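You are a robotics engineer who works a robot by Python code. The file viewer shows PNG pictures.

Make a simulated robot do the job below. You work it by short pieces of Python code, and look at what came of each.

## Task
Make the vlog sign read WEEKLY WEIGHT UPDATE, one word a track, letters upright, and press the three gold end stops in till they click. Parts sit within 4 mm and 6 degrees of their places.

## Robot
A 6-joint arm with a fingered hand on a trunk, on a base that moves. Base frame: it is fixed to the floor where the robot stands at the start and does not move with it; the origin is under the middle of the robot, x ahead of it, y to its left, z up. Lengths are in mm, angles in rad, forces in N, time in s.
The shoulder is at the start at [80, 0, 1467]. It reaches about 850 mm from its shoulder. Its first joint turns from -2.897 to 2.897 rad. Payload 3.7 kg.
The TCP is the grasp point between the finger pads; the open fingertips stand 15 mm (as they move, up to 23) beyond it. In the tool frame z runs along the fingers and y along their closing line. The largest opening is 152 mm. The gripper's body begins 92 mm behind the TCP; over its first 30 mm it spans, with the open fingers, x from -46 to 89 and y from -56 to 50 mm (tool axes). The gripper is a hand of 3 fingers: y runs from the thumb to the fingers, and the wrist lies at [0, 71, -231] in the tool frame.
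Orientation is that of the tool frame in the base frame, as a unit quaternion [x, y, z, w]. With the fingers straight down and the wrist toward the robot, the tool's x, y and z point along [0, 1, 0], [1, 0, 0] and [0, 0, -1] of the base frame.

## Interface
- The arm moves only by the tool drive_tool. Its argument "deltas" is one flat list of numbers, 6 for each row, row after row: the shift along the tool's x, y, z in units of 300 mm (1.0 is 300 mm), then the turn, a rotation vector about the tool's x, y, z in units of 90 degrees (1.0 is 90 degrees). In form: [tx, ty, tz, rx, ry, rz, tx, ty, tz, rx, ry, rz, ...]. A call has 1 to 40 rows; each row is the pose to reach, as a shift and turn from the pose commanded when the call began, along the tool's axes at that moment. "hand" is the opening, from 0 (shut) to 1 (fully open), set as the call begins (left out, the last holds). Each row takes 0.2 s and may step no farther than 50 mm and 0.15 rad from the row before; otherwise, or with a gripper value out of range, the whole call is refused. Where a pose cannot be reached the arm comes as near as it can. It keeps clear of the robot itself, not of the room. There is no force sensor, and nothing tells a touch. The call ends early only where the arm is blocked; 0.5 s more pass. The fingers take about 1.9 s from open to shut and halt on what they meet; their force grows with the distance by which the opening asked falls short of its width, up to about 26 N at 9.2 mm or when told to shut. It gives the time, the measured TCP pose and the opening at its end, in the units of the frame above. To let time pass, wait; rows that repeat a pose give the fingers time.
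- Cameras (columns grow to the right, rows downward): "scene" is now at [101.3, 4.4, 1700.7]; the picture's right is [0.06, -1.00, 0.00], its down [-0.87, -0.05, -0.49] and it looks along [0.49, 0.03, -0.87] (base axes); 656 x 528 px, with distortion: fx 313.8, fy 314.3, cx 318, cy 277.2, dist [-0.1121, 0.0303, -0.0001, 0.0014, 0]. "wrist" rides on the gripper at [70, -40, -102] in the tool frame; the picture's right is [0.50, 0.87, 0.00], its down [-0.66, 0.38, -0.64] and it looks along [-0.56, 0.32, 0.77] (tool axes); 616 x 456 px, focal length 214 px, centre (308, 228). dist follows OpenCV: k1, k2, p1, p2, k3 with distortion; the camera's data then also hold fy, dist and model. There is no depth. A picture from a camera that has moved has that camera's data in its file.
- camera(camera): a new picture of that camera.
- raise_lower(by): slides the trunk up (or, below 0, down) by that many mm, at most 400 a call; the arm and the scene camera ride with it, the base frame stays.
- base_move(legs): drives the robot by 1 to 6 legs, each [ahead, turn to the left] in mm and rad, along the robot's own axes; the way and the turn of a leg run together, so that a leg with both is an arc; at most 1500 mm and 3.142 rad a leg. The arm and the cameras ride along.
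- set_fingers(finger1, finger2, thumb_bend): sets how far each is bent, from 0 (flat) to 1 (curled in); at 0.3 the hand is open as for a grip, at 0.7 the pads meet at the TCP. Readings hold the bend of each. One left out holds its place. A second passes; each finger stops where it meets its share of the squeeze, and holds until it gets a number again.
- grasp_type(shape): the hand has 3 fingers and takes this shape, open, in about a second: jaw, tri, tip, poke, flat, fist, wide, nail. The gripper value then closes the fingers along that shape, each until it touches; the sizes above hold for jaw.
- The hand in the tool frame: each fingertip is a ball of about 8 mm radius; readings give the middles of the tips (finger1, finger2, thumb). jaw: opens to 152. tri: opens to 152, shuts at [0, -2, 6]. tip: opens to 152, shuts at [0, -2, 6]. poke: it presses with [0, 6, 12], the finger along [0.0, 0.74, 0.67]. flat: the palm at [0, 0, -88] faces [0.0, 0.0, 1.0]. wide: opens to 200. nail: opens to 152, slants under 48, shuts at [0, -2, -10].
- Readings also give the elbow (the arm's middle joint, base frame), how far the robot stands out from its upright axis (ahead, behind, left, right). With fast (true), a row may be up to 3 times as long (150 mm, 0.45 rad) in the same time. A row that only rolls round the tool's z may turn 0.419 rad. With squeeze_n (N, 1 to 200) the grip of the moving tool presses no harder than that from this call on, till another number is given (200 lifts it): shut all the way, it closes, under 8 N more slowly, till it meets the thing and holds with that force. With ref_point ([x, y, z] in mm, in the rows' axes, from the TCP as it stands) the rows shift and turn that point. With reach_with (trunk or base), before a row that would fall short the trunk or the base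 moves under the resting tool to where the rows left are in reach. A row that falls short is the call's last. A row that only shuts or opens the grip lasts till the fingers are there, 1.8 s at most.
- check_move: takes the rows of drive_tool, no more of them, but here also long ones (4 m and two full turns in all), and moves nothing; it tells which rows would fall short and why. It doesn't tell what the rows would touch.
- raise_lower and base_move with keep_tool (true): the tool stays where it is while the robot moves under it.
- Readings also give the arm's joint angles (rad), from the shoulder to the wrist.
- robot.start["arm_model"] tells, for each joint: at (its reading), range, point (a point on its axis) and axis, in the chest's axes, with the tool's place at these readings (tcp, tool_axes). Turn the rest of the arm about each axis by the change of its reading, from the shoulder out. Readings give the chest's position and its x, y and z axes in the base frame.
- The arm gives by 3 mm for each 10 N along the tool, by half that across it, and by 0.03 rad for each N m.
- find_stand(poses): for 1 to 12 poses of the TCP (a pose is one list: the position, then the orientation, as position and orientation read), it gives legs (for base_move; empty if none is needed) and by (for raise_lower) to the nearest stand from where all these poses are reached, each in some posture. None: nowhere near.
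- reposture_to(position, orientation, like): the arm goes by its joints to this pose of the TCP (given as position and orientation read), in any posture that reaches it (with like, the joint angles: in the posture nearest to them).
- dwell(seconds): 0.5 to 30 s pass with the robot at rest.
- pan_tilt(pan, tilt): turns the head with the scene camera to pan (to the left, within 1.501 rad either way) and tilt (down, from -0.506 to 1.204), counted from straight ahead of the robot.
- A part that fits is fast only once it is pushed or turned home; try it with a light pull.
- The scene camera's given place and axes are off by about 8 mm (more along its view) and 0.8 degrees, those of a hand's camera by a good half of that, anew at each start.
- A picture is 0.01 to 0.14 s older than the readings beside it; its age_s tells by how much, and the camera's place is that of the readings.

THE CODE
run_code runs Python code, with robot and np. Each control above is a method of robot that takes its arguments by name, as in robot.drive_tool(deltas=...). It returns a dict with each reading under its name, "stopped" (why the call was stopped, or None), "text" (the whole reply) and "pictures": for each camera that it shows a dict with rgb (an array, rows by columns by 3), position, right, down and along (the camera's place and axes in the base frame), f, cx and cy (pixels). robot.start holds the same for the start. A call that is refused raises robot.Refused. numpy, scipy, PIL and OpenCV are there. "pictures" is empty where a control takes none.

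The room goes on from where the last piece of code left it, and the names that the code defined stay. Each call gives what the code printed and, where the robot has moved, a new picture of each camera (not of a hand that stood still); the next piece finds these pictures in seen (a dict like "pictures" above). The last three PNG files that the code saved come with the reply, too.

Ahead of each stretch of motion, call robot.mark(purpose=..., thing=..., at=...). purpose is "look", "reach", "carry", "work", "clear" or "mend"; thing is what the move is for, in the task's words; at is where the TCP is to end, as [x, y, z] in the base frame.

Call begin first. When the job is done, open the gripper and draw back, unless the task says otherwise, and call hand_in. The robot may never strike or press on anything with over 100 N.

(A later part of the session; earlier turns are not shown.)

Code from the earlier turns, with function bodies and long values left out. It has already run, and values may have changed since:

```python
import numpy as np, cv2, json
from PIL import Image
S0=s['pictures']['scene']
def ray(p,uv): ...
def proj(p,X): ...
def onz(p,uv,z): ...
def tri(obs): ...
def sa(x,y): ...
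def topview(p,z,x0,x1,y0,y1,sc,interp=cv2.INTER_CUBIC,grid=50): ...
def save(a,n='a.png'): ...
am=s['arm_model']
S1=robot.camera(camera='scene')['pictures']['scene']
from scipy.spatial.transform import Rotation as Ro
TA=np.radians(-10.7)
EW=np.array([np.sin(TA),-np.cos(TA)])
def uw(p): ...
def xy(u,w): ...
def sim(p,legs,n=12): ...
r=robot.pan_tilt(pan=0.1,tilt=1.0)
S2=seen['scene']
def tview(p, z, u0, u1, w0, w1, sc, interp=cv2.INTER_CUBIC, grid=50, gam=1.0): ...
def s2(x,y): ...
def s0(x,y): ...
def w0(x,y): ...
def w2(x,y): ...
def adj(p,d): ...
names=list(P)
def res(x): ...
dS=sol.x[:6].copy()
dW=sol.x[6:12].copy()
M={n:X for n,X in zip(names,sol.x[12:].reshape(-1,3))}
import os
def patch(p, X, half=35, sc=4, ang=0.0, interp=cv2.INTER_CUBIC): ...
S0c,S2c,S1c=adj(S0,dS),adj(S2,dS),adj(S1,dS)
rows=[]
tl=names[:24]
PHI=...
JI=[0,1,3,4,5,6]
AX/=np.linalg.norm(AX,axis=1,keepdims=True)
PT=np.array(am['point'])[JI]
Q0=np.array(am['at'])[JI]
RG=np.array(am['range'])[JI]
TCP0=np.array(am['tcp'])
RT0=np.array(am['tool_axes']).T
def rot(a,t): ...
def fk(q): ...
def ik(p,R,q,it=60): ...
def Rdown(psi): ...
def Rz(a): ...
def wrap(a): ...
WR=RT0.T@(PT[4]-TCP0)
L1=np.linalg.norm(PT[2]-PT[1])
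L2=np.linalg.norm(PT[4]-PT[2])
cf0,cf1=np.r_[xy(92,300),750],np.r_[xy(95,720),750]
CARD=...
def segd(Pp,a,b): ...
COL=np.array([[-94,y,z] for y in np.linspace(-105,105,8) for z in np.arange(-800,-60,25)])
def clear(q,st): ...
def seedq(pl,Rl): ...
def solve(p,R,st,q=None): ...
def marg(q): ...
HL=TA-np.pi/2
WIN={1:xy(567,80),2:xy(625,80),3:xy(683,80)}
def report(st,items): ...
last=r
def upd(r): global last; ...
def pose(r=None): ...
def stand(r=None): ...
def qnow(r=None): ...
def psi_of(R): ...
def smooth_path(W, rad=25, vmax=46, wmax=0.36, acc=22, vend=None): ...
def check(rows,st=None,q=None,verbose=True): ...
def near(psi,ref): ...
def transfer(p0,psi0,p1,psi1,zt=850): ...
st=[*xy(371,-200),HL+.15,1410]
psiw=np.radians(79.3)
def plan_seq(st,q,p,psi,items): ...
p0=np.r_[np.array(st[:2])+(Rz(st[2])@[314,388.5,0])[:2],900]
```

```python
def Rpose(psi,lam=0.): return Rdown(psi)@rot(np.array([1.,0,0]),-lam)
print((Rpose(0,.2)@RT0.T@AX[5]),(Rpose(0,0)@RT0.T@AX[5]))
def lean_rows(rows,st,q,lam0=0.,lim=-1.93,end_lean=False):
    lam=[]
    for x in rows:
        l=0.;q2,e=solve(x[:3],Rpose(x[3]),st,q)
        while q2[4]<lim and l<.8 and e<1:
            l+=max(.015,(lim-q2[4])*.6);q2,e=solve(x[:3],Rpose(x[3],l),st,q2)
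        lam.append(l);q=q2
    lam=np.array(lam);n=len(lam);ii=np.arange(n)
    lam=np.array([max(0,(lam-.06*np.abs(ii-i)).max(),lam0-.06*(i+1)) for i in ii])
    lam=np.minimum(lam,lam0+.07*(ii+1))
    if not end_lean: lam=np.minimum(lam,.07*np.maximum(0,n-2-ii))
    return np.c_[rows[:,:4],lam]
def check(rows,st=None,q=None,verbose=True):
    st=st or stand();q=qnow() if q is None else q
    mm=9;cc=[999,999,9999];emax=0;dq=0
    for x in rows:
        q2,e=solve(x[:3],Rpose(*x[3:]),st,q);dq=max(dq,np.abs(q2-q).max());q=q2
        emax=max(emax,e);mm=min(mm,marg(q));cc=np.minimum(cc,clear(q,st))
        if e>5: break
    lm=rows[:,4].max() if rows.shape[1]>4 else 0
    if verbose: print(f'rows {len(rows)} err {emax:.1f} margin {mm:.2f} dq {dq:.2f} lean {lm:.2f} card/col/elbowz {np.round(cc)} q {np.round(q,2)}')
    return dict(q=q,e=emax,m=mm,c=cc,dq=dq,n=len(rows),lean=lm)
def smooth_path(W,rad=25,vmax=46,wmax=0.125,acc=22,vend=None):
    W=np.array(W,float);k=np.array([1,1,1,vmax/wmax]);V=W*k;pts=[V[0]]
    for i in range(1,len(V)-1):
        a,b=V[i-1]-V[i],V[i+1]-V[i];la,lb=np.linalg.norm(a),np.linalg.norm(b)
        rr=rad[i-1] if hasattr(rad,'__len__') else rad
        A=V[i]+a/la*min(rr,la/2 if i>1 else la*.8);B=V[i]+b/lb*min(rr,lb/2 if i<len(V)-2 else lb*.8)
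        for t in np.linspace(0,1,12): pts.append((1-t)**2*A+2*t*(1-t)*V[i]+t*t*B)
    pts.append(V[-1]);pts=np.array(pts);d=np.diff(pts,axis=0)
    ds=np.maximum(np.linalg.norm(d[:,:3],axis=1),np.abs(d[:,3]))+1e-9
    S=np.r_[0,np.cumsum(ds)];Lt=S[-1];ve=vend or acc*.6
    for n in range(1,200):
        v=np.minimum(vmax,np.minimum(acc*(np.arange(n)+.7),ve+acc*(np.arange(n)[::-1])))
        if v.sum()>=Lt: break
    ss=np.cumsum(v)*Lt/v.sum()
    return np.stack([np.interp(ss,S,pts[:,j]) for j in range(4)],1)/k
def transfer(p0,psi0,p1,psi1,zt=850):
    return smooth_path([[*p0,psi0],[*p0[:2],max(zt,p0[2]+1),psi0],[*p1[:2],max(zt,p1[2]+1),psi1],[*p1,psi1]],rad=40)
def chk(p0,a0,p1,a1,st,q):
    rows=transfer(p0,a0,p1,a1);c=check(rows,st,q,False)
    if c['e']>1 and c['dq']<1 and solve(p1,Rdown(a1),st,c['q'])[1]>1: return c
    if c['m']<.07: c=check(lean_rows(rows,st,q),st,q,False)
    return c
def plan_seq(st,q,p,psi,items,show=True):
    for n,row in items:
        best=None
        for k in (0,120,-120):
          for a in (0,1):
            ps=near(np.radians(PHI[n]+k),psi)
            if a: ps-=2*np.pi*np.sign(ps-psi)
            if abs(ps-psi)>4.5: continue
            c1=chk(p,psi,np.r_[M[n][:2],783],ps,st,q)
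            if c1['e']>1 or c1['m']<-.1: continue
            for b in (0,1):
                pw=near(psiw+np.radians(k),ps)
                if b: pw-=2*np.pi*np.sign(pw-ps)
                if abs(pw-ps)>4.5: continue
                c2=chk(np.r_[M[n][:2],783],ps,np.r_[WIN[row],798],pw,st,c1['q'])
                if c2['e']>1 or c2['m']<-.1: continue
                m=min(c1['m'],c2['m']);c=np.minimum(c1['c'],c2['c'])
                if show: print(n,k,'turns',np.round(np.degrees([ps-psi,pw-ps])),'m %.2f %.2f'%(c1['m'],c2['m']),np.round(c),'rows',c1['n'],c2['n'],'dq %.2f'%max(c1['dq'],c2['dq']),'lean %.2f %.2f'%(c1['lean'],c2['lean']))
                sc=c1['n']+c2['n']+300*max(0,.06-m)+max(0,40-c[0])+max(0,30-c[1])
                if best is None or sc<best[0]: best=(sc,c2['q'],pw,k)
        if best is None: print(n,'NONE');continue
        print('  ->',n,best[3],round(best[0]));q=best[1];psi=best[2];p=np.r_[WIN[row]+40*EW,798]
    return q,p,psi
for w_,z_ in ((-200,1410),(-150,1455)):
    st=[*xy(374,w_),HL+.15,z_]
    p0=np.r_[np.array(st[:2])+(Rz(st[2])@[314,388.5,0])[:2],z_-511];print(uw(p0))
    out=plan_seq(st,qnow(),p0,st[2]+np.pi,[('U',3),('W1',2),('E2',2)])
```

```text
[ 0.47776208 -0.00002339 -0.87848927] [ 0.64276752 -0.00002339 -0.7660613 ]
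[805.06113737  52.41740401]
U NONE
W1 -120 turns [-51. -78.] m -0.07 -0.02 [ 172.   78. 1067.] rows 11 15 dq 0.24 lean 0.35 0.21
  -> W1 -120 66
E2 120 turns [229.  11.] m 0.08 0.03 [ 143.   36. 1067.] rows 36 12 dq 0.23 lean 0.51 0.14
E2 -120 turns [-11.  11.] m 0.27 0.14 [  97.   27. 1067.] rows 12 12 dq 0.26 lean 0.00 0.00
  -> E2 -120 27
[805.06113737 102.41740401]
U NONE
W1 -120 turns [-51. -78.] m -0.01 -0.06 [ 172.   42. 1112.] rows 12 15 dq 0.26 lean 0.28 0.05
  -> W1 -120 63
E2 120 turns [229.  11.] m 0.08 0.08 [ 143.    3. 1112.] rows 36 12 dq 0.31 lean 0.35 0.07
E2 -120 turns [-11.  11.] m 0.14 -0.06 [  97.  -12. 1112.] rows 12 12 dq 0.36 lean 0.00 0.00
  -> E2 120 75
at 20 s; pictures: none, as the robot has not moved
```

```python
def dump(rows,st,q):
    for x in rows:
        q,e=solve(x[:3],Rpose(*x[3:]),st,q);print(np.round(uw(x[:2])),np.round(x[2]),np.round(np.degrees(x[3:])),np.round(q,2),round(e,1),np.round(clear(q,st)))
    return q
st=[*xy(374,-200),HL+.15,1410]
p0=np.r_[np.array(st[:2])+(Rz(st[2])@[314,388.5,0])[:2],1410-511]
q=dump(lean_rows(transfer(p0,st[2]+np.pi,np.r_[M['U'][:2],783],np.radians(173)),st,qnow()),st,qnow())
print()
q=dump(lean_rows(transfer(np.r_[M['U'][:2],783],np.radians(173),np.r_[WIN[3],798],psiw),st,q),st,q)
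```

```text
[792.  53.] 899.0 [90.  4.] [-0.92  0.56  1.13  0.54 -2.05  1.04] 0.0 [ 413.  252. 1139.]
[759.  53.] 895.0 [96.  8.] [-0.92  0.43  1.34  0.46 -2.14  0.96] 0.0 [ 398.  227. 1115.]
[719.  54.] 891.0 [103.  12.] [-0.9   0.29  1.56  0.36 -2.22  0.8 ] 0.0 [ 385.  201. 1093.]
[678.  55.] 887.0 [110.  16.] [-0.87  0.15  1.74  0.25 -2.25  0.61] 0.0 [ 378.  175. 1078.]
[638.  56.] 883.0 [117.  20.] [-0.82  0.01  1.9   0.13 -2.24  0.37] 0.0 [ 376.  145. 1069.]
[598.  57.] 879.0 [124.  24.] [-0.73 -0.14  2.03  0.03 -2.17  0.11] 0.0 [ 361.  111. 1067.]
[558.  58.] 874.0 [131.  28.] [-0.58 -0.27  2.13 -0.04 -2.06 -0.19] 0.0 [ 325.   71. 1072.]
[517.  59.] 870.0 [139.  24.] [-0.42 -0.29  2.14 -0.14 -2.09 -0.51] 0.0 [ 293.   60. 1073.]
[477.  60.] 866.0 [146.  20.] [-0.28 -0.31  2.13 -0.26 -2.08 -0.83] 0.0 [ 263.   53. 1074.]
[437.  61.] 862.0 [153.  16.] [-0.14 -0.31  2.12 -0.39 -2.02 -1.12] 0.0 [ 238.   49. 1075.]
[396.  62.] 858.0 [160.  12.] [-0.02 -0.32  2.11 -0.49 -1.92 -1.38] 0.0 [ 216.   46. 1075.]
[356.  62.] 854.0 [167.   8.] [ 0.11 -0.33  2.1  -0.57 -1.78 -1.6 ] 0.0 [ 200.   42. 1076.]
[324.  63.] 831.0 [173.   4.] [ 0.19 -0.35  2.01 -0.62 -1.58 -1.7 ] 0.0 [ 194.   38. 1077.]
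[321.  63.] 796.0 [173.   0.] [ 0.12 -0.34  1.85 -0.7  -1.51 -1.56] 0.0 [ 203.   40. 1076.]
[321.  63.] 783.0 [173.   0.] [ 0.12 -0.33  1.79 -0.7  -1.47 -1.53] 0.0 [ 207.   43. 1076.]

[321.  63.] 798.0 [173.   4.] [ 0.21 -0.34  1.88 -0.63 -1.47 -1.65] 0.0 [ 200.   41. 1076.]
[324.  63.] 835.0 [172.   8.] [ 0.28 -0.34  2.03 -0.55 -1.58 -1.79] 0.0 [ 191.   43. 1076.]
[350.  65.] 850.0 [166.  12.] [ 0.22 -0.33  2.09 -0.5  -1.73 -1.67] 0.0 [ 195.   45. 1076.]
[377.  66.] 850.0 [159.  15.] [ 0.16 -0.32  2.09 -0.44 -1.82 -1.49] 0.0 [ 205.   45. 1075.]
[404.  67.] 850.0 [152.  19.] [ 0.09 -0.33  2.09 -0.36 -1.88 -1.29] 0.0 [ 218.   43. 1076.]
[431.  68.] 850.0 [145.  22.] [ 0.01 -0.34  2.1  -0.28 -1.92 -1.07] 0.0 [ 234.   39. 1077.]
[458.  70.] 850.0 [138.  26.] [-0.09 -0.36  2.1  -0.19 -1.92 -0.82] 0.0 [ 252.   33. 1078.]
[485.  71.] 850.0 [130.  27.] [-0.23 -0.36  2.1  -0.11 -1.93 -0.54] 0.0 [ 273.   35. 1078.]
[512.  72.] 850.0 [123.  28.] [-0.38 -0.33  2.08 -0.05 -1.95 -0.25] 0.0 [ 296.   48. 1076.]
[540.  73.] 850.0 [116.  24.] [-0.52 -0.23  2.01  0.01 -2.06  0.03] 0.0 [ 317.   81. 1070.]
[567.  75.] 850.0 [109.  20.] [-0.61 -0.13  1.92  0.09 -2.13  0.27] 0.0 [ 340.  112. 1067.]
[594.  76.] 850.0 [102.  16.] [-0.66 -0.02  1.81  0.19 -2.17  0.48] 0.0 [ 350.  141. 1068.]
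[621.  77.] 850.0 [95. 12.] [-0.68  0.08  1.69  0.3  -2.17  0.68] 0.0 [ 355.  167. 1073.]
[648.  78.] 850.0 [88.  8.] [-0.7   0.17  1.56  0.41 -2.14  0.84] 0.0 [ 358.  191. 1080.]
[675.  80.] 844.0 [81.  4.] [-0.7   0.27  1.4   0.51 -2.07  0.97] 0.0 [ 359.  213. 1090.]
[683.  80.] 811.0 [79.  0.] [-0.68  0.33  1.15  0.53 -1.95  0.91] 0.0 [ 356.  232. 1099.]
[683.  80.] 798.0 [79.  0.] [-0.68  0.35  1.08  0.52 -1.9   0.88] 0.0 [ 356.  235. 1101.]
at 20 s; pictures: none, as the robot has not moved
```

```python
from scipy.ndimage import gaussian_filter1d, maximum_filter1d
def dense(W,rad,step=10.):
    W=np.array(W,float);k=np.array([1,1,1,340.]);V=W*k;pts=[V[0]]
    for i in range(1,len(V)-1):
        a,b=V[i-1]-V[i],V[i+1]-V[i];la,lb=np.linalg.norm(a),np.linalg.norm(b)
        if la<1e-6 or lb<1e-6: pts.append(V[i]);continue
        rr=rad[i-1] if hasattr(rad,'__len__') else rad
        ra,rb=rr if hasattr(rr,'__len__') else (rr,rr)
        A=V[i]+a/la*min(ra,la/2 if i>1 else la*.8);B=V[i]+b/lb*min(rb,lb/2 if i<len(V)-2 else lb*.8)
        for t in np.linspace(0,1,12): pts.append((1-t)**2*A+2*t*(1-t)*V[i]+t*t*B)
    pts.append(V[-1]);pts=np.array(pts);d=np.diff(pts,axis=0)
    S=np.r_[0,np.cumsum(np.maximum(np.linalg.norm(d[:,:3],axis=1),np.abs(d[:,3]))+1e-9)]
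    ss=np.linspace(0,S[-1],max(3,int(S[-1]/step)+2))
    return np.stack([np.interp(ss,S,pts[:,j]) for j in range(4)],1)/k
def plan(W,rad=40,st=None,q=None,lim=-1.95,vmax=46,acc=22,vend=13,lam0=0.,lean=True):
    st=st or stand();q=qnow() if q is None else q
    D=dense(W,rad);lam=[]
    for x in D:
        if not lean: lam.append(0);continue
        l=max(0,lam[-1]-.06) if lam else 0.;q2,e=solve(x[:3],Rpose(x[3],l),st,q)
        while q2[4]<lim and l<.9 and e<1:
            l+=max(.01,(lim-q2[4])*.5);q2,e=solve(x[:3],Rpose(x[3],l),st,q2)
        lam.append(l);q=q2
        if e>20: lam+=[0]*(len(D)-len(lam));break
    lam=np.array(lam,float);need=lam.copy()
    if lam.max()>0:
        lam=np.maximum(need,gaussian_filter1d(maximum_filter1d(lam,3),1.5))
        lam[-3:]=need[-3:];lam[:2]=need[:2]
    lam[0]=lam0
    D=np.c_[D,lam];Rs=Ro.from_matrix([Rpose(x[3],x[4]) for x in D])
    dr=(Rs[:-1].inv()*Rs[1:]).magnitude()
    S=np.r_[0,np.cumsum(np.maximum(np.linalg.norm(np.diff(D[:,:3],axis=0),axis=1),dr*46/.135)+1e-9)];Lt=S[-1]
    for n in range(1,300):
        v=np.minimum(vmax,np.minimum(acc*(np.arange(n)+.7),vend+acc*(np.arange(n)[::-1])))
        if v.sum()>=Lt: break
    ss=np.cumsum(v)*Lt/v.sum()
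    return np.stack([np.interp(ss,S,D[:,j]) for j in range(5)],1)
def tW(p0,a0,p1,a1,zt=845): return [[*p0,a0],[*p0[:2],max(zt,p0[2]+1) if p0[2]<870 else p0[2]-1,a0],[*p1[:2],max(zt,p1[2]+1),a1],[*p1,a1]]
def chk(p0,a0,p1,a1,st,q):
    if solve(p1,Rdown(a1),st)[1]>1: return dict(e=99)
    return check(plan(tW(p0,a0,p1,a1),40,st,q),st,q,False)
for w_,z_ in ((-200,1440),(-160,1467)):
    st=[*xy(374,w_),HL+.15,z_]
    p0=np.r_[np.array(st[:2])+(Rz(st[2])@[314,388.5,0])[:2],z_-511];print(uw(p0))
    out=plan_seq(st,qnow(),p0,st[2]+np.pi,[('U',3),('W1',2),('E2',2)])
```

```text
[805.06113737  52.41740401]
U 0 turns [ 85. -94.] m 0.00 0.07 [ 197.   40. 1097.] rows 19 18 dq 0.33 lean 0.59 0.41
U -120 turns [-35. -94.] m 0.00 -0.05 [ 134.   23. 1097.] rows 17 18 dq 0.30 lean 0.47 0.35
  -> U 0 55
W1 0 turns [ 78. -78.] m 0.06 0.07 [ 239.   72. 1097.] rows 16 16 dq 0.33 lean 0.41 0.41
W1 -120 turns [-42. -78.] m 0.06 0.06 [ 172.   82. 1097.] rows 10 14 dq 0.36 lean 0.17 0.10
  -> W1 -120 24
E2 0 turns [109.  11.] m 0.06 -0.00 [  85.   51. 1097.] rows 20 15 dq 0.27 lean 0.41 0.39
E2 120 turns [229.  11.] m 0.06 0.11 [ 144.   50. 1097.] rows 35 12 dq 0.23 lean 0.39 0.00
E2 -120 turns [-11.  11.] m 0.31 0.17 [  98.   29. 1097.] rows 12 12 dq 0.25 lean 0.00 0.00
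  -> E2 -120 25
[805.06113737  92.41740401]
U 0 turns [ 85. -94.] m 0.00 0.07 [ 197.    9. 1124.] rows 19 17 dq 0.30 lean 0.56 0.30
  -> U 0 74
W1 0 turns [ 78. -78.] m 0.06 0.07 [ 243.   63. 1124.] rows 15 15 dq 0.27 lean 0.31 0.31
W1 120 turns [198. -78.] m 0.03 0.03 [ 203.  -19. 1124.] rows 30 14 dq 0.45 lean 0.30 0.00
W1 -120 turns [-42. -78.] m 0.06 0.00 [ 172.   53. 1124.] rows 10 14 dq 0.29 lean 0.01 0.00
  -> W1 0 30
E2 0 turns [-11.  11.] m 0.06 0.06 [  76.   39. 1124.] rows 13 13 dq 0.30 lean 0.29 0.28
E2 120 turns [109.  11.] m 0.06 0.12 [ 144.   16. 1124.] rows 19 12 dq 0.28 lean 0.31 0.00
E2 -120 turns [-131.   11.] m 0.06 0.00 [  97.   -1. 1124.] rows 21 12 dq 0.33 lean 0.03 0.00
  -> E2 0 27
at 20 s; pictures: none, as the robot has not moved
```

```python
OBS=[]
def snap(tag,cam='wrist'):
    r=robot.camera(camera=cam);p=dict(r['pictures'][cam]);p['tag']=tag
    src=r if 'position' in r else last
    p['tcp'],p['Rt']=pose(src);p['tips']=np.array(src['fingertips']);p['q']=src['joint angles'];p['stand']=STAND
    if cam=='wrist': OBS.append(p)
    return p
def brief(r=None):
    r=r or last;p,R=pose(r)
    print('t',r['time'],'stopped',r['stopped'],'pos',p,'uw',np.round(uw(p),1),'psi %.1f tilt %.2f'%(np.degrees(psi_of(R)),np.degrees(np.arccos(min(1,-R[2,2])))),'grip',r['grip_width'],'bend',r['bend'],'q',r['joint angles'],'chest',r['chest position'])
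    print('   tips',r['fingertips'])
STAND='L1'
robot.mark(purpose="reach",thing="letter U",at=[*map(float,xy(800,52)),929.])
upd(robot.base_move(legs=[[254,0.157]]));print(last['text'][-80:])
upd(robot.raise_lower(by=-27));brief()
print(uw(stand()[:2]),stand()[2]-HL)
p=snap('sign0');print(p.keys())
```

```text
[0.9994, -0.0357, -0.0004], [0.0003, -0.0013, 1.0]]
head pan, tilt: [0.098, 1.0]
t 23.1 stopped None pos [1216.6  197.6  928.7] uw [799.9  50.8] psi 87.9 tilt 0.11 grip 151.5 bend [0.3, 0.3, 0.3] q [-0.906, 0.641, 0.0, 0.963, 0.592, -2.005, 1.051] chest [838.2, 524.6, 1439.3]
   tips [[73.1, 41.4, 5.4], [-73.3, 42.2, 5.8], [0.7, -84.5, 6.3]]
[ 367.39968885 -200.29645188] 0.15114391212155454
dict_keys(['position', 'right', 'down', 'along', 'f', 'cx', 'cy', 'age_s', 'rgb', 'tag', 'tcp', 'Rt', 'tips', 'q', 'stand'])
at 23 s; pictures: scene, wrist
```

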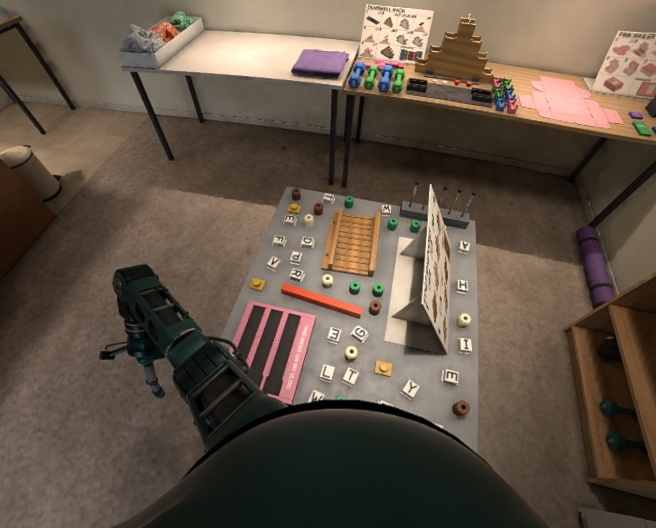

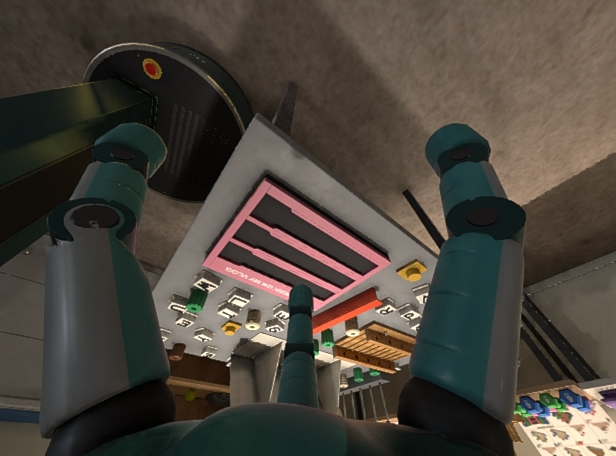

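```python
def to_deltas(rows,ref=None):
    p,R=ref or pose();out=[]
    for x in rows:
        Rn=Rpose(*x[3:5]) if len(x)<=5 else Ro.from_rotvec(x[3:6]).as_matrix()
        out+=list(R.T@(x[:3]-p)/300)+list(Ro.from_matrix(R.T@Rn).as_rotvec()/(np.pi/2))
    return [float(v) for v in out]
def run(rows,hand=None,ref=None,**kw):
    if hand is not None: kw['hand']=float(hand)
    r=upd(robot.drive_tool(deltas=to_deltas(rows,ref),**kw));brief()
    ex=[l for l in r['text'].split('\n') if l.split(':')[0] not in ('time','position','orientation','grip_width','shape','bend','fingertips','joint angles','elbow','trunk travel left (down, up)','robot x, y, heading','stands out','chest position','chest axes','head pan, tilt')]
    if ex: print(ex)
    if len(rows[-1])<=5: print('   miss',np.round(pose()[0]-rows[-1][:3],1),'dpsi %.2f'%np.degrees(wrap(psi_of(pose()[1])-rows[-1][3])))
    return r
def cur():
    p,R=pose();return [*p,psi_of(R)]
def mark(purpose,thing,at): robot.mark(purpose=purpose,thing=thing,at=[float(v) for v in at[:3]])
c0=cur()
rows=plan([c0,[*xy(700,72),832,np.radians(84)]])
check(rows);print(np.round(rows,2))
print(robot.check_move(deltas=to_deltas(rows))['text'])
```

```text
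rows 7 err 0.0 margin 0.01 dq 0.14 lean 0.28 card/col/elbowz [ 371.  222. 1140.] q [-0.74  0.41  1.    0.51 -1.89  0.85]
[[1215.52  197.58  927.68    1.53    0.05]
 [1212.91  197.52  925.2     1.53    0.15]
 [1208.74  197.42  921.26    1.53    0.28]
 [1177.34  196.71  891.53    1.51    0.17]
 [1149.16  196.07  864.85    1.49    0.04]
 [1123.87  195.5   840.91    1.47    0.  ]
 [1114.46  195.29  832.      1.47    0.  ]]
every row is in reach
fingertips at the last pose, as now bent (base frame): [[1182.0, 144.0, 827.0], [1037.0, 160.0, 826.0], [1123.0, 277.0, 826.0]]
at 23 s; pictures: scene, wrist
```

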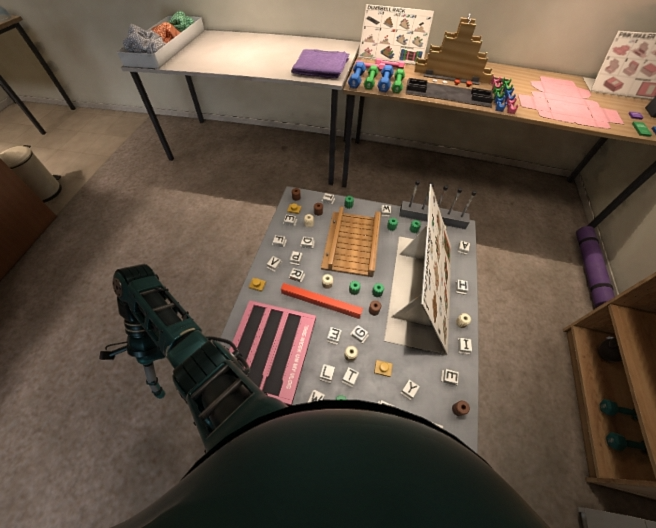

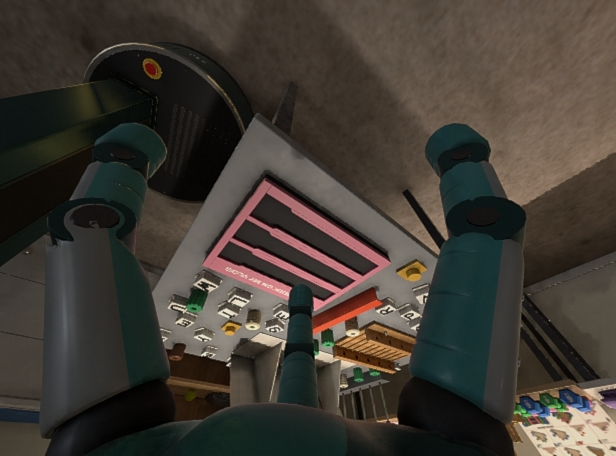

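```python
rows=plan([c0,[*xy(770,58),860,np.radians(85)],[*xy(690,75),826,np.radians(84)]],lean=False)
c=check(rows)
print(robot.check_move(deltas=to_deltas(rows))['text'])
if c['m']>-0.002:
    mark("reach","letter U",np.r_[M['U'][:2],783])
    run(rows)
    p=snap('sign1')
    save(np.array(Image.fromarray(p['rgb']).resize((1540,1140),Image.BICUBIC)))
```

```text
rows 6 err 0.0 margin 0.03 dq 0.08 lean 0.00 card/col/elbowz [ 367.  241. 1137.] q [-0.72  0.39  1.    0.5  -1.89  0.83]
every row is in reach
fingertips at the last pose, as now bent (base frame): [[1172.0, 143.0, 821.0], [1027.0, 159.0, 820.0], [1112.0, 276.0, 820.0]]
t 24.7 stopped None pos [1104.2  191.9  825.5] uw [690.5  77.2] psi 84.2 tilt 0.46 grip 151.5 bend [0.3, 0.3, 0.3] q [-0.714, 0.387, 0.0, 1.007, 0.501, -1.89, 0.815] chest [838.5, 524.2, 1439.4]
   tips [[73.1, 41.4, 5.4], [-73.3, 42.2, 5.8], [0.7, -84.5, 6.3]]
["joints allow a turn about the tool's z of: [2.094, -3.84]"]
   miss [ 0.1 -2.3 -0.5] dpsi 0.16
at 25 s; pictures: scene, wrist, a.png
```

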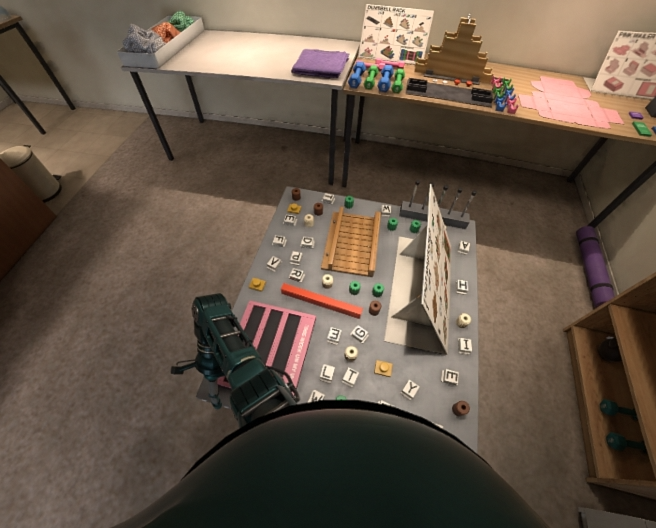

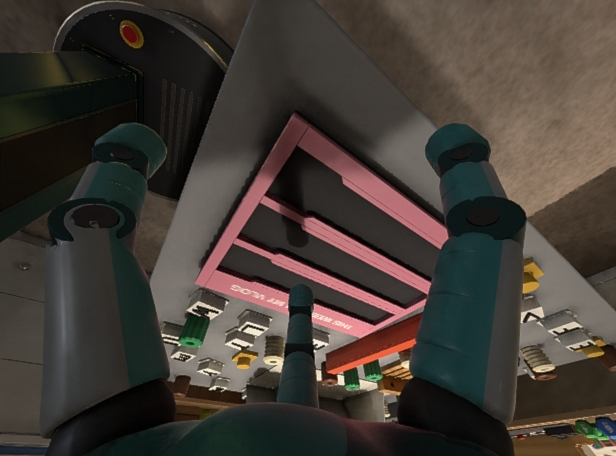

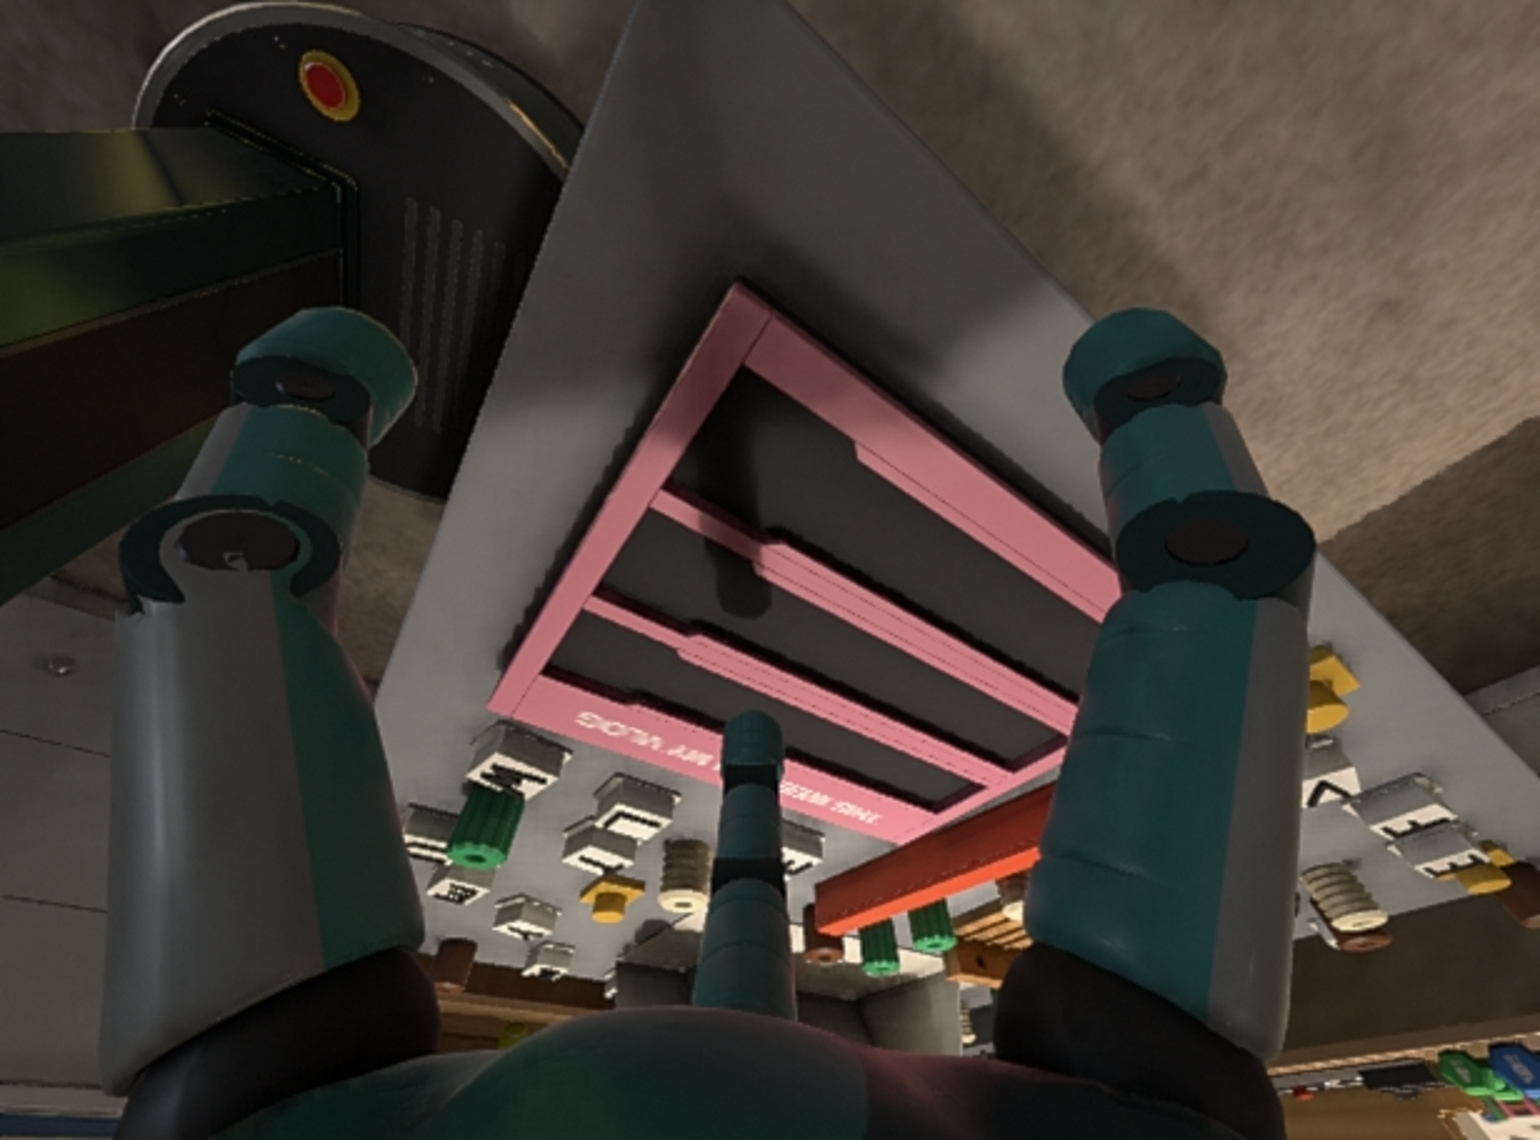

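```python
c0=cur()
rows=plan([c0,[*xy(620,80),835,np.radians(97)],[*M['U'][:2],835,np.radians(173)]],rad=60)
check(rows);q=dump(rows,stand(),qnow())
print(robot.check_move(deltas=to_deltas(rows))['text'])
```

```text
rows 16 err 0.0 margin 0.07 dq 0.26 lean 0.38 card/col/elbowz [ 195.   39. 1097.] q [ 0.08 -0.34  1.89 -0.7  -1.56 -1.56]
[680.  78.] 827.0 [86.  1.] [-0.71  0.36  1.06  0.47 -1.92  0.79] 0.0 [ 364.  236. 1133.]
[670.  78.] 828.0 [88.  7.] [-0.74  0.27  1.23  0.41 -1.92  0.79] 0.0 [ 365.  212. 1120.]
[648.  79.] 831.0 [92. 13.] [-0.75  0.15  1.42  0.31 -1.93  0.73] 0.0 [ 364.  183. 1107.]
[620.  79.] 834.0 [98. 18.] [-0.73  0.04  1.57  0.22 -1.93  0.61] 0.0 [ 360.  155. 1100.]
[590.  78.] 835.0 [105.  20.] [-0.68 -0.06  1.69  0.14 -1.94  0.42] 0.0 [ 351.  130. 1097.]
[561.  77.] 835.0 [112.  21.] [-0.61 -0.14  1.76  0.06 -1.94  0.2 ] 0.0 [ 333.  108. 1097.]
[532.  75.] 835.0 [119.  22.] [-0.51 -0.2   1.82 -0.01 -1.94 -0.04] 0.0 [ 309.   90. 1098.]
[503.  73.] 835.0 [127.  21.] [-0.4  -0.24  1.85 -0.1  -1.94 -0.3 ] 0.0 [ 285.   76. 1100.]
[475.  72.] 835.0 [134.  19.] [-0.29 -0.26  1.87 -0.19 -1.93 -0.55] 0.0 [ 264.   68. 1101.]
[448.  70.] 835.0 [141.  15.] [-0.21 -0.26  1.87 -0.29 -1.93 -0.77] 0.0 [ 247.   66. 1101.]
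[424.  69.] 835.0 [147.  11.] [-0.17 -0.26  1.86 -0.4  -1.92 -0.94] 0.0 [ 234.   68. 1100.]
[402.  68.] 835.0 [152.   6.] [-0.17 -0.25  1.85 -0.51 -1.92 -1.06] 0.0 [ 224.   70. 1100.]
[381.  67.] 835.0 [158.   1.] [-0.17 -0.25  1.83 -0.61 -1.89 -1.16] 0.0 [ 216.   69. 1100.]
[352.  65.] 835.0 [165.   0.] [-0.07 -0.3   1.86 -0.68 -1.75 -1.34] 0.0 [ 205.   54. 1103.]
[329.  64.] 835.0 [171.   0.] [ 0.04 -0.33  1.88 -0.7  -1.61 -1.49] 0.0 [ 198.   43. 1105.]
[321.  63.] 835.0 [173.   0.] [ 0.08 -0.34  1.89 -0.7  -1.56 -1.56] 0.0 [ 195.   39. 1106.]
every row is in reach
fingertips at the last pose, as now bent (base frame): [[794.0, 343.0, 832.0], [776.0, 198.0, 832.0], [660.0, 286.0, 833.0]]
at 25 s; pictures: scene, wrist
```

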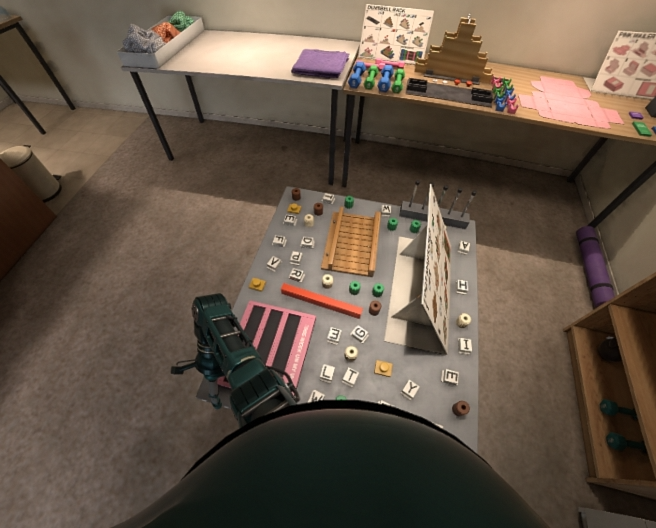

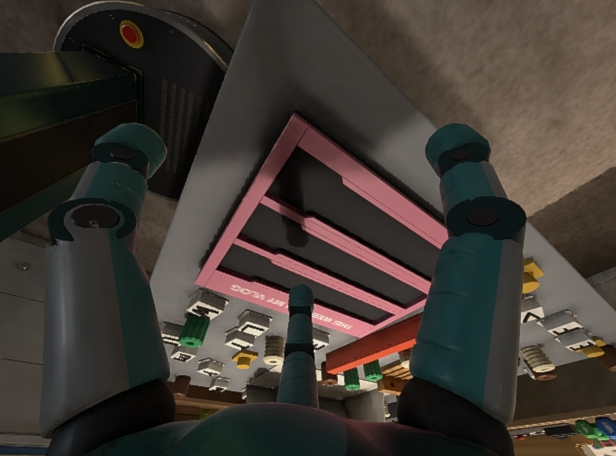

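```python
rows[:,2]+=np.minimum(1,np.arange(1,17)/4)*4
run(rows[:6]);p1=snap('sign2')
run(rows[6:],hand=0.5);p=snap('U_hover')
save(np.array(Image.fromarray(p1['rgb']).resize((1232,912),Image.BICUBIC)),'a.png')
save(np.array(Image.fromarray(p['rgb']).resize((1540,1140),Image.BICUBIC)),'b.png')
```

```text
t 26.5 stopped None pos [977.  218.8 839.8] uw [560.6  74.4] psi 112.1 tilt 21.27 grip 151.5 bend [0.3, 0.3, 0.3] q [-0.614, -0.145, 0.0, 1.791, 0.059, -1.965, 0.209] chest [838.6, 524.1, 1439.4]
   tips [[73.1, 41.4, 5.4], [-73.3, 42.2, 5.8], [0.7, -84.5, 6.3]]
["joints allow a turn about the tool's z of: [1.745, -2.967]"]
   miss [-0.3  2.4  0.8] dpsi 0.23
t 28.9 stopped None pos [743.2 275.1 839.1] uw [320.4  62.5] psi 172.9 tilt 0.16 grip 75.0 bend [0.5, 0.5, 0.5] q [0.087, -0.339, 0.0, 1.906, -0.696, -1.573, -1.573] chest [838.3, 524.3, 1439.4]
   tips [[40.0, 22.7, 5.6], [-40.3, 23.6, 6.3], [-0.2, -45.9, 5.8]]
["joints allow a turn about the tool's z of: [0.698, -0.175]"]
   miss [-0.7  0.9  0.1] dpsi -0.06
at 29 s; pictures: scene, wrist, a.png, b.png
```

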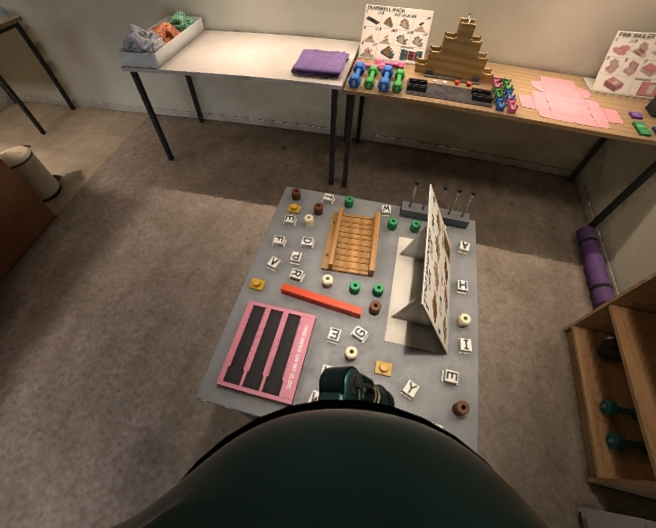

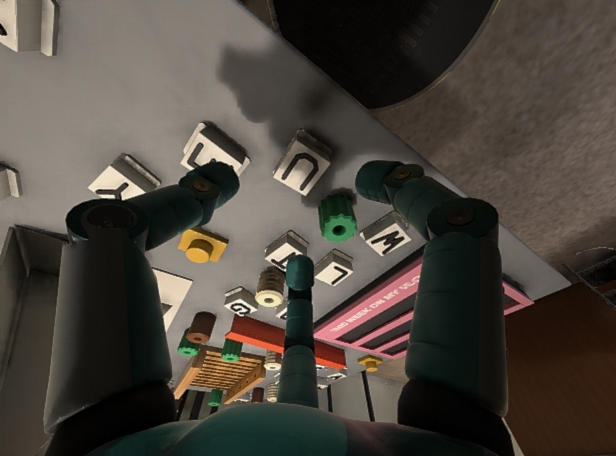

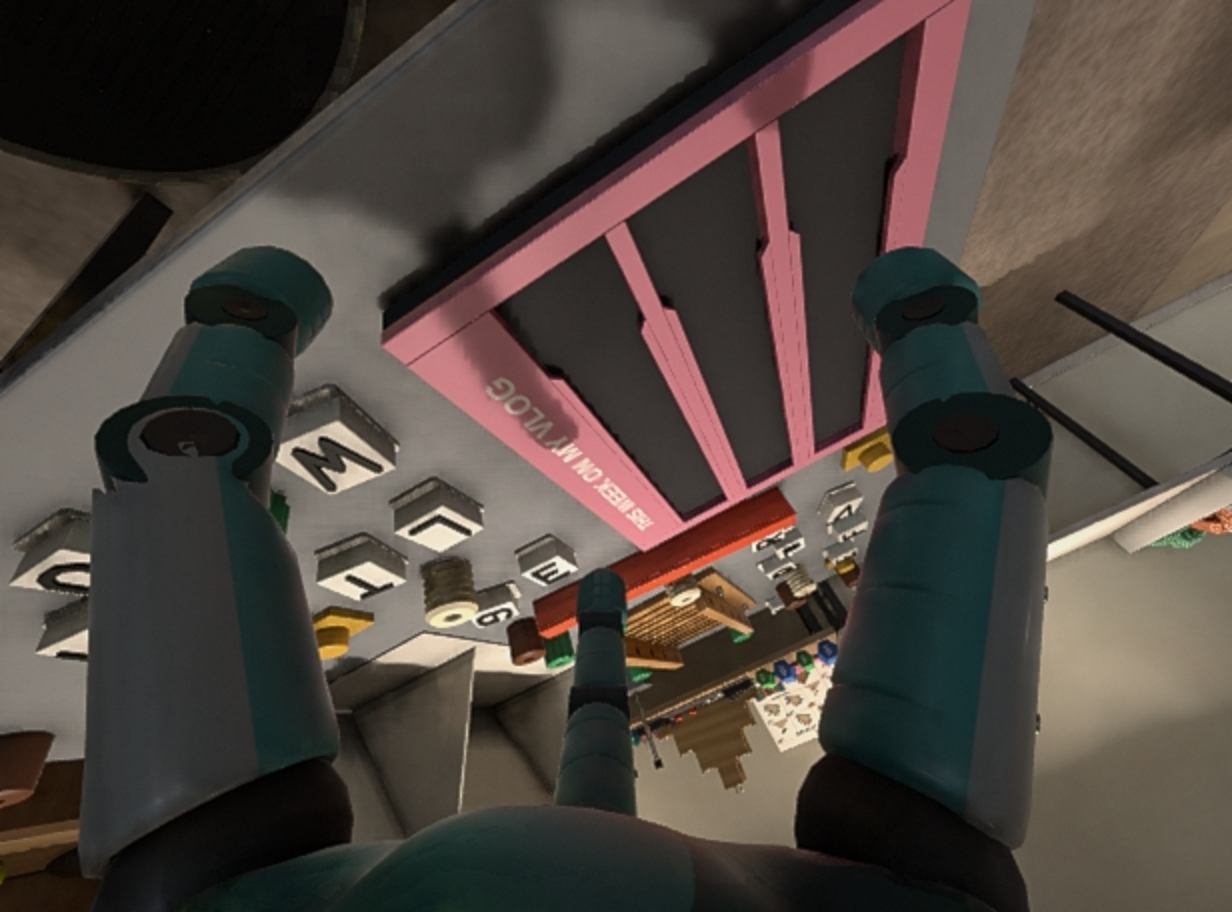

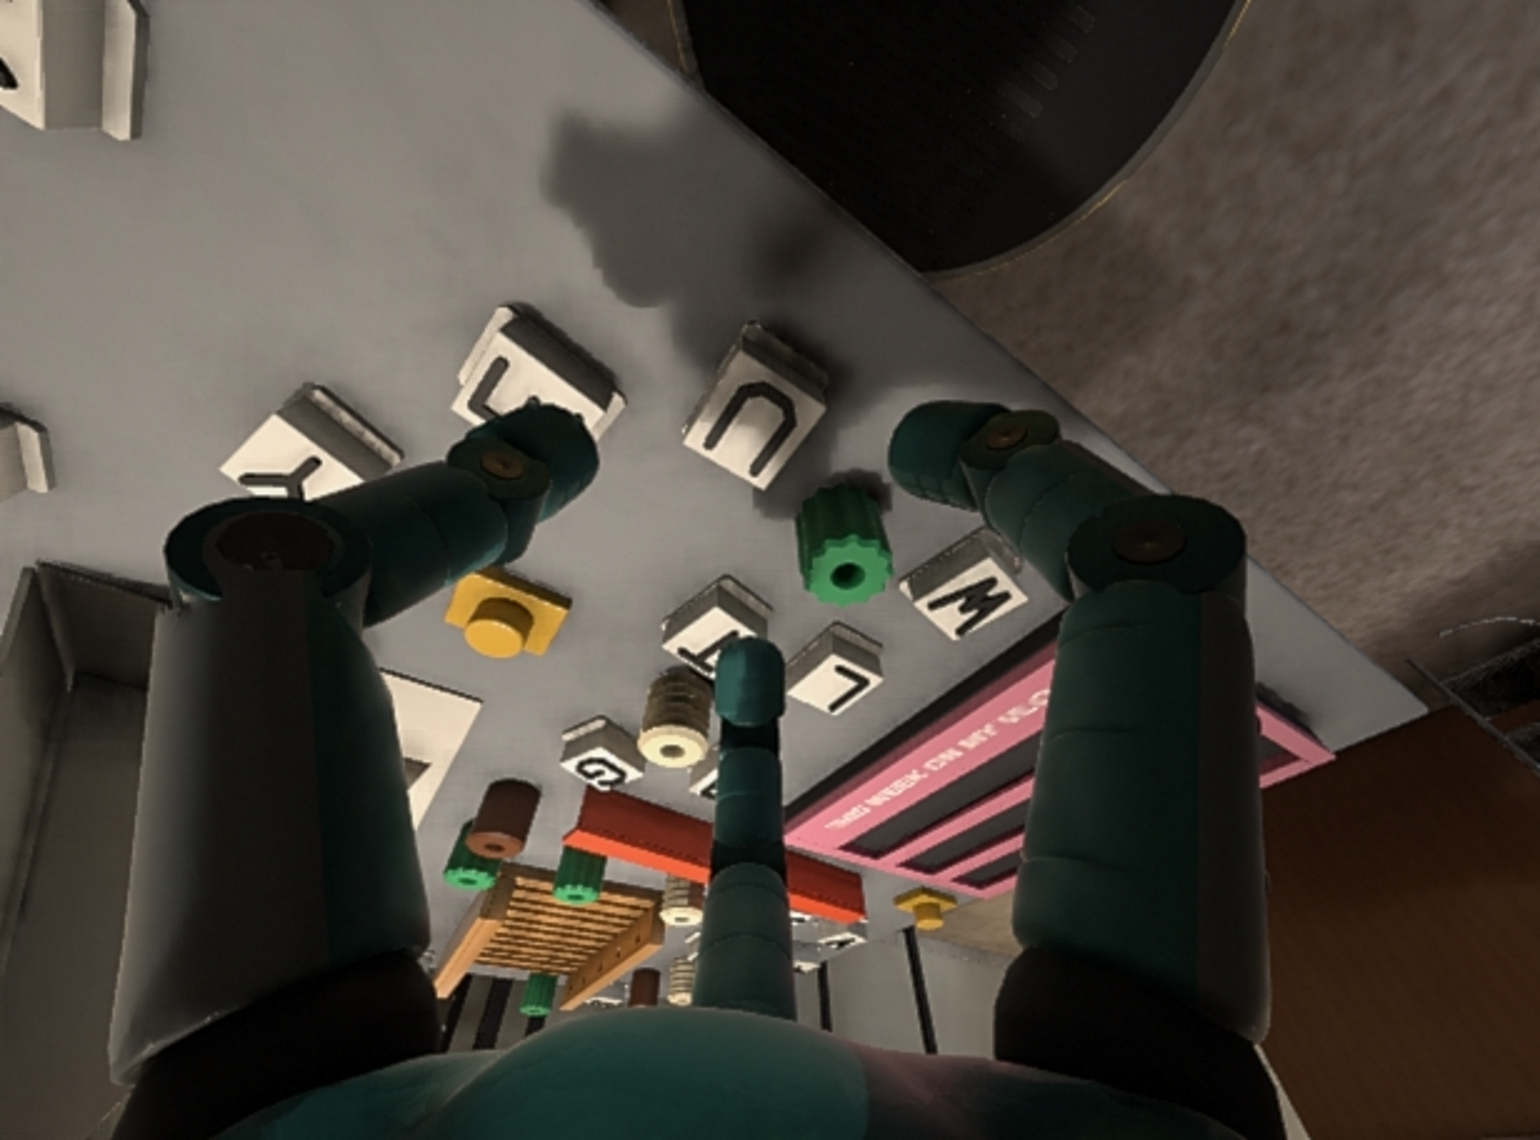

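```python
from scipy.ndimage import map_coordinates
def feat(p,kind):
    key='F'+kind
    if key not in p:
        im=p['rgb'].astype(np.float32)
        p[key]={'pink':im[...,0]*1.0-im[...,1]*0.45,'lum':im.mean(2),'gold':im[...,0]-im[...,2]*.8}[kind]
    return p[key]
def samp(F,uv): return map_coordinates(F,[uv[...,1],uv[...,0]],order=1,mode='nearest')
def hand_mask(p):
    if 'mask' not in p:
        im=cv2.GaussianBlur(p['rgb'],(0,0),.8).astype(np.float32);R_,G_,B_=im[...,0],im[...,1],im[...,2]
        m=((G_>R_*1.12+1)&(B_>R_*1.0+1)).astype(np.uint8)
        m=cv2.morphologyEx(m,cv2.MORPH_OPEN,np.ones((2,2),np.uint8))
        m=cv2.morphologyEx(m,cv2.MORPH_CLOSE,cv2.getStructuringElement(cv2.MORPH_ELLIPSE,(9,9)))
        for poly in ([(44,205),(140,196),(172,380),(175,456),(38,456)],[(424,200),(502,196),(526,205),(520,456),(396,456),(402,380)],[(0,456),(150,415),(300,400),(616,456)]):
            cv2.fillPoly(m,[np.array(poly,np.int32)],1)
        p['mask']=cv2.dilate(m,np.ones((3,3),np.uint8)).astype(np.float32)
    return p['mask']
# sign frame: a = to the reader's right (toward the windows), b = letters' up; origin = middle of row 2's window
SG=dict(pitch=58.,wl=42.,ww=48.,op=39.,tl=205.,right=12.,left=12.,top=35.,bot=16.)
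def sign_edges(g):
    E=[];h=g['wl']/2;e=-h-g['tl']
    for b in (g['pitch'],0,-g['pitch']):
        for s_ in (1,-1):
            E+=[((h-1.5,b+s_*g['ww']/2),(-h+2.5,b+s_*g['ww']/2),(0,s_),10),((-h-2,b+s_*g['op']/2),(e+3,b+s_*g['op']/2),(0,s_),24),
                ((-h,b+s_*(g['op']/2+1.7)),(-h,b+s_*(g['ww']/2-1.7)),(-1,0),3)]
        E+=[((h,b-g['ww']/2+2),(h,b+g['ww']/2-2),(1,0),12),((e,b-g['op']/2+2),(e,b+g['op']/2-2),(-1,0),8)]
    a1=h+g['right'];a0=e-g['left'];b1=g['pitch']+g['ww']/2+g['top'];b0=-g['pitch']-g['ww']/2-g['bot']
    E+=[((a1,b0+3),(a1,b1-3),(-1,0),24),((a0,b0+3),(a0,b1-3),(1,0),14),((a0+3,b1),(a1-3,b1),(0,-1),24),((a0+3,b0),(a1-3,b0),(0,1),24)]
    return E
def rect_edges(w,h,n=12,m=2.5):
    return [((w/2,-h/2+m),(w/2,h/2-m),(-1,0),n),((-w/2,-h/2+m),(-w/2,h/2-m),(1,0),n),((-w/2+m,h/2),(w/2-m,h/2),(0,-1),n),((-w/2+m,-h/2),(w/2-m,-h/2),(0,1),n)]
def epts(E):
    Pp=[];N=[]
    for a,b,n,k in E:
        t=np.linspace(0,1,k)[:,None];Pp.append(np.array(a)*(1-t)+np.array(b)*t);N.append(np.tile(n,(k,1)))
    return np.vstack(Pp),np.vstack(N).astype(float)
def place(P2,po):
    c,s_=np.cos(po[3]),np.sin(po[3]);P2=np.array(P2,float).reshape(-1,P2.shape[-1] if hasattr(P2,'shape') else len(P2))
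    return np.c_[po[0]+P2[:,0]*c-P2[:,1]*s_,po[1]+P2[:,0]*s_+P2[:,1]*c,po[2]+(P2[:,2] if P2.shape[1]>2 else np.zeros(len(P2)))]
def find_edges(p,cam,X,Xin,Xt,kind,rng=3.,thr=6.):
    uv=proj(cam,X);t=proj(cam,Xt)-uv;t/=np.linalg.norm(t,axis=1,keepdims=True)+1e-9
    n=np.c_[-t[:,1],t[:,0]];di=proj(cam,Xin)-uv;n*=np.sign((n*di).sum(1))[:,None]
    ss=np.arange(-rng-1,rng+1.01,.25);G=uv[:,None]+ss[None,:,None]*n[:,None]
    F=feat(p,kind);v=(samp(F,G)*2+samp(F,G+t[:,None]*.8)+samp(F,G-t[:,None]*.8))/4
    g=v[:,4:]-v[:,:-4];sg=ss[2:-2]
    g=gaussian_filter1d(g,1.,axis=1)
    j=(g*np.exp(-.5*(sg/(rng*.9))**2)).argmax(1);ar=np.arange(len(j))
    for _ in range(3):
        jn=np.clip(j+1,0,len(sg)-1);jp=np.clip(j-1,0,len(sg)-1);j=np.where(g[ar,jn]>g[ar,j],jn,np.where(g[ar,jp]>g[ar,j],jp,j))
    ok=(j>0)&(j<len(sg)-1);j=np.clip(j,1,len(sg)-2)
    y0,y1,y2=g[ar,j-1],g[ar,j],g[ar,j+1];off=sg[j]+.25*np.clip(.5*(y0-y2)/(y0-2*y1+y2-1e-9),-1,1)
    e=uv+off[:,None]*n;H,Wd=F.shape
    ok&=(y1>thr)&(e[:,0]>3)&(e[:,0]<Wd-4)&(e[:,1]>3)&(e[:,1]<H-4)&((X-cam['position'])@cam['along']>20)
    if 'dist' not in p: ok&=samp(hand_mask(p),G[:,::4]).max(1)<.5
    im=p['rgb'];q=np.clip(np.round(e+1.6*n).astype(int),0,[Wd-1,H-1]);c=im[q[:,1],q[:,0]].astype(float)
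    if kind=='pink': ok&=(c[:,0]>c[:,1]*1.3)&(c[:,2]>c[:,1]*.92)&(c[:,0]>60)
    if kind=='lum': ok&=(c[:,0]<c[:,2]*1.5)&(c[:,1]<c[:,0]*1.05)&(c.mean(1)>50)
    if kind=='gold': ok&=(c[:,0]>c[:,2]*1.8)
    return e,n,ok,y1
def measure(p,cam,E,po,kind,rng=3.,thr=6.):
    P2,N=epts(E);T=np.c_[-N[:,1],N[:,0]]
    return find_edges(p,cam,place(P2,po),place(P2+N,po),place(P2+T,po),kind,rng,thr)
def overlay(p,cam,items,box=None,sc=4,pts=None,gam=.75):
    x0,y0,x1,y1=box or (0,0,616,456)
    o=cv2.resize((255*(p['rgb'][y0:y1,x0:x1]/255.)**gam).astype(np.uint8),None,fx=sc,fy=sc,interpolation=cv2.INTER_CUBIC)
    f=lambda u:tuple(int(v) for v in np.clip(np.round(((np.array(u)-[x0,y0]+.5)*sc-.5)*16),-1e6,1e6))
    for E,po in items:
        for a,b,n,k in E:
            X=place(np.array([a,b]),po)
            if ((X-cam['position'])@cam['along']).min()<10: continue
            u=proj(cam,X);cv2.line(o,f(u[0]),f(u[1]),(0,255,255),1,cv2.LINE_AA,4)
    if pts is not None:
        for u in pts: cv2.circle(o,f(u),24,(255,0,0),-1,cv2.LINE_AA,4)
    return o
# coarse start from picked corners
O={p['tag']:p for p in OBS}
def pk(x,y,s_): return ((x+.5)/s_-.5,(y+.5)/s_-.5)
C={'o_br':{'sign0':(265.5,177),'sign1':pk(738,283,2.5),'U_hover':pk(1335,757,2.5)},
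 'o_tr':{'sign0':(203,265),'sign1':pk(486,710,2.5),'sign2':pk(383,347,2)},
 'o_tl':{'sign1':pk(897,843,2.5),'sign2':pk(645,550,2),'U_hover':pk(765,838,2.5)},
 'w3br':{'sign1':pk(745,364,2.5),'sign2':pk(924,21,2)},
 'w3tr':{'sign1':pk(661,490,2.5),'sign2':pk(778,120,2)},
 'w2br':{'sign1':pk(650,507,2.5),'sign2':pk(754,134,2)},
 'w2tr':{'sign1':pk(591,596,2.5),'sign2':pk(625,222,2)},
 'w1br':{'sign1':pk(583,609,2.5),'sign2':pk(606,235,2)},
 'w1tr':{'sign1':pk(540,675,2.5),'sign2':pk(493,311,2)},
 'lip3b':{'sign1':pk(857,461,2.5)},'lip2b':{'sign1':pk(757,573,2.5),'sign2':pk(762,258,2)},
 'lip3t':{'sign1':pk(779,545,2.5),'sign2':pk(799,234,2)},
 'end1t':{'sign1':pk(935,815,2.5),'sign2':pk(683,522,2)},
 'W1':{'sign2':pk(335,461,2),'U_hover':pk(964,604,2.5),'sign1':pk(512,778,2.5)},
 'L':{'sign2':pk(438,523,2),'U_hover':pk(835,683,2.5)}}
for n,d in C.items():
    if len(d)>1:
        for dd in (np.zeros(6),dW):
            X,rr=tri([(adj(O[t],dd),uv) for t,uv in d.items()]);print(n,np.round(uw(X),1),round(X[2],1),np.abs(rr).max(),end='   |  ')
        print()
```

```text
o_br [722.5  44.7] 766.8 5.2   |  o_br [726.4  47. ] 776.2 1.3   |  
o_tr [502.7  42.1] 774.8 2.8   |  o_tr [503.1  49.5] 775.9 1.3   |  
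o_tl [494.  324.9] 766.2 3.2   |  o_tl [501.2 324.5] 774.4 2.0   |  
w3br [706.9  55.8] 770.9 2.6   |  w3br [709.   59.6] 775.4 0.1   |  
w3tr [656.3  55.2] 772.7 2.4   |  w3tr [658.8  59.5] 776.5 0.2   |  
w2br [647.9  55.1] 772.3 2.0   |  w2br [650.4  59.5] 775.9 0.1   |  
w2tr [598.1  54.7] 773.5 2.1   |  w2tr [600.5  59.8] 776.5 0.3   |  
w1br [590.2  54.7] 774.0 1.9   |  w1br [592.6  59.8] 776.9 0.1   |  
w1tr [541.7  54.5] 775.0 1.6   |  w1tr [543.6  60.2] 777.2 0.1   |  
lip2b [643.8 102.2] 771.8 1.4   |  lip2b [646.7 106.4] 776.3 0.4   |  
lip3t [660.1 100.9] 772.7 1.4   |  lip3t [663.  104.9] 777.4 0.3   |  
end1t [543.6 301.6] 769.8 0.1   |  end1t [547.7 306.5] 776.8 0.2   |  
W1 [436.4  78. ] 769.8 4.7   |  W1 [442.3  80.8] 774.7 1.7   |  
L [424.5 158.2] 766.4 3.1   |  L [430.7 157.6] 772.7 1.4   |
at 29 s; pictures: none, as the robot has not moved
```

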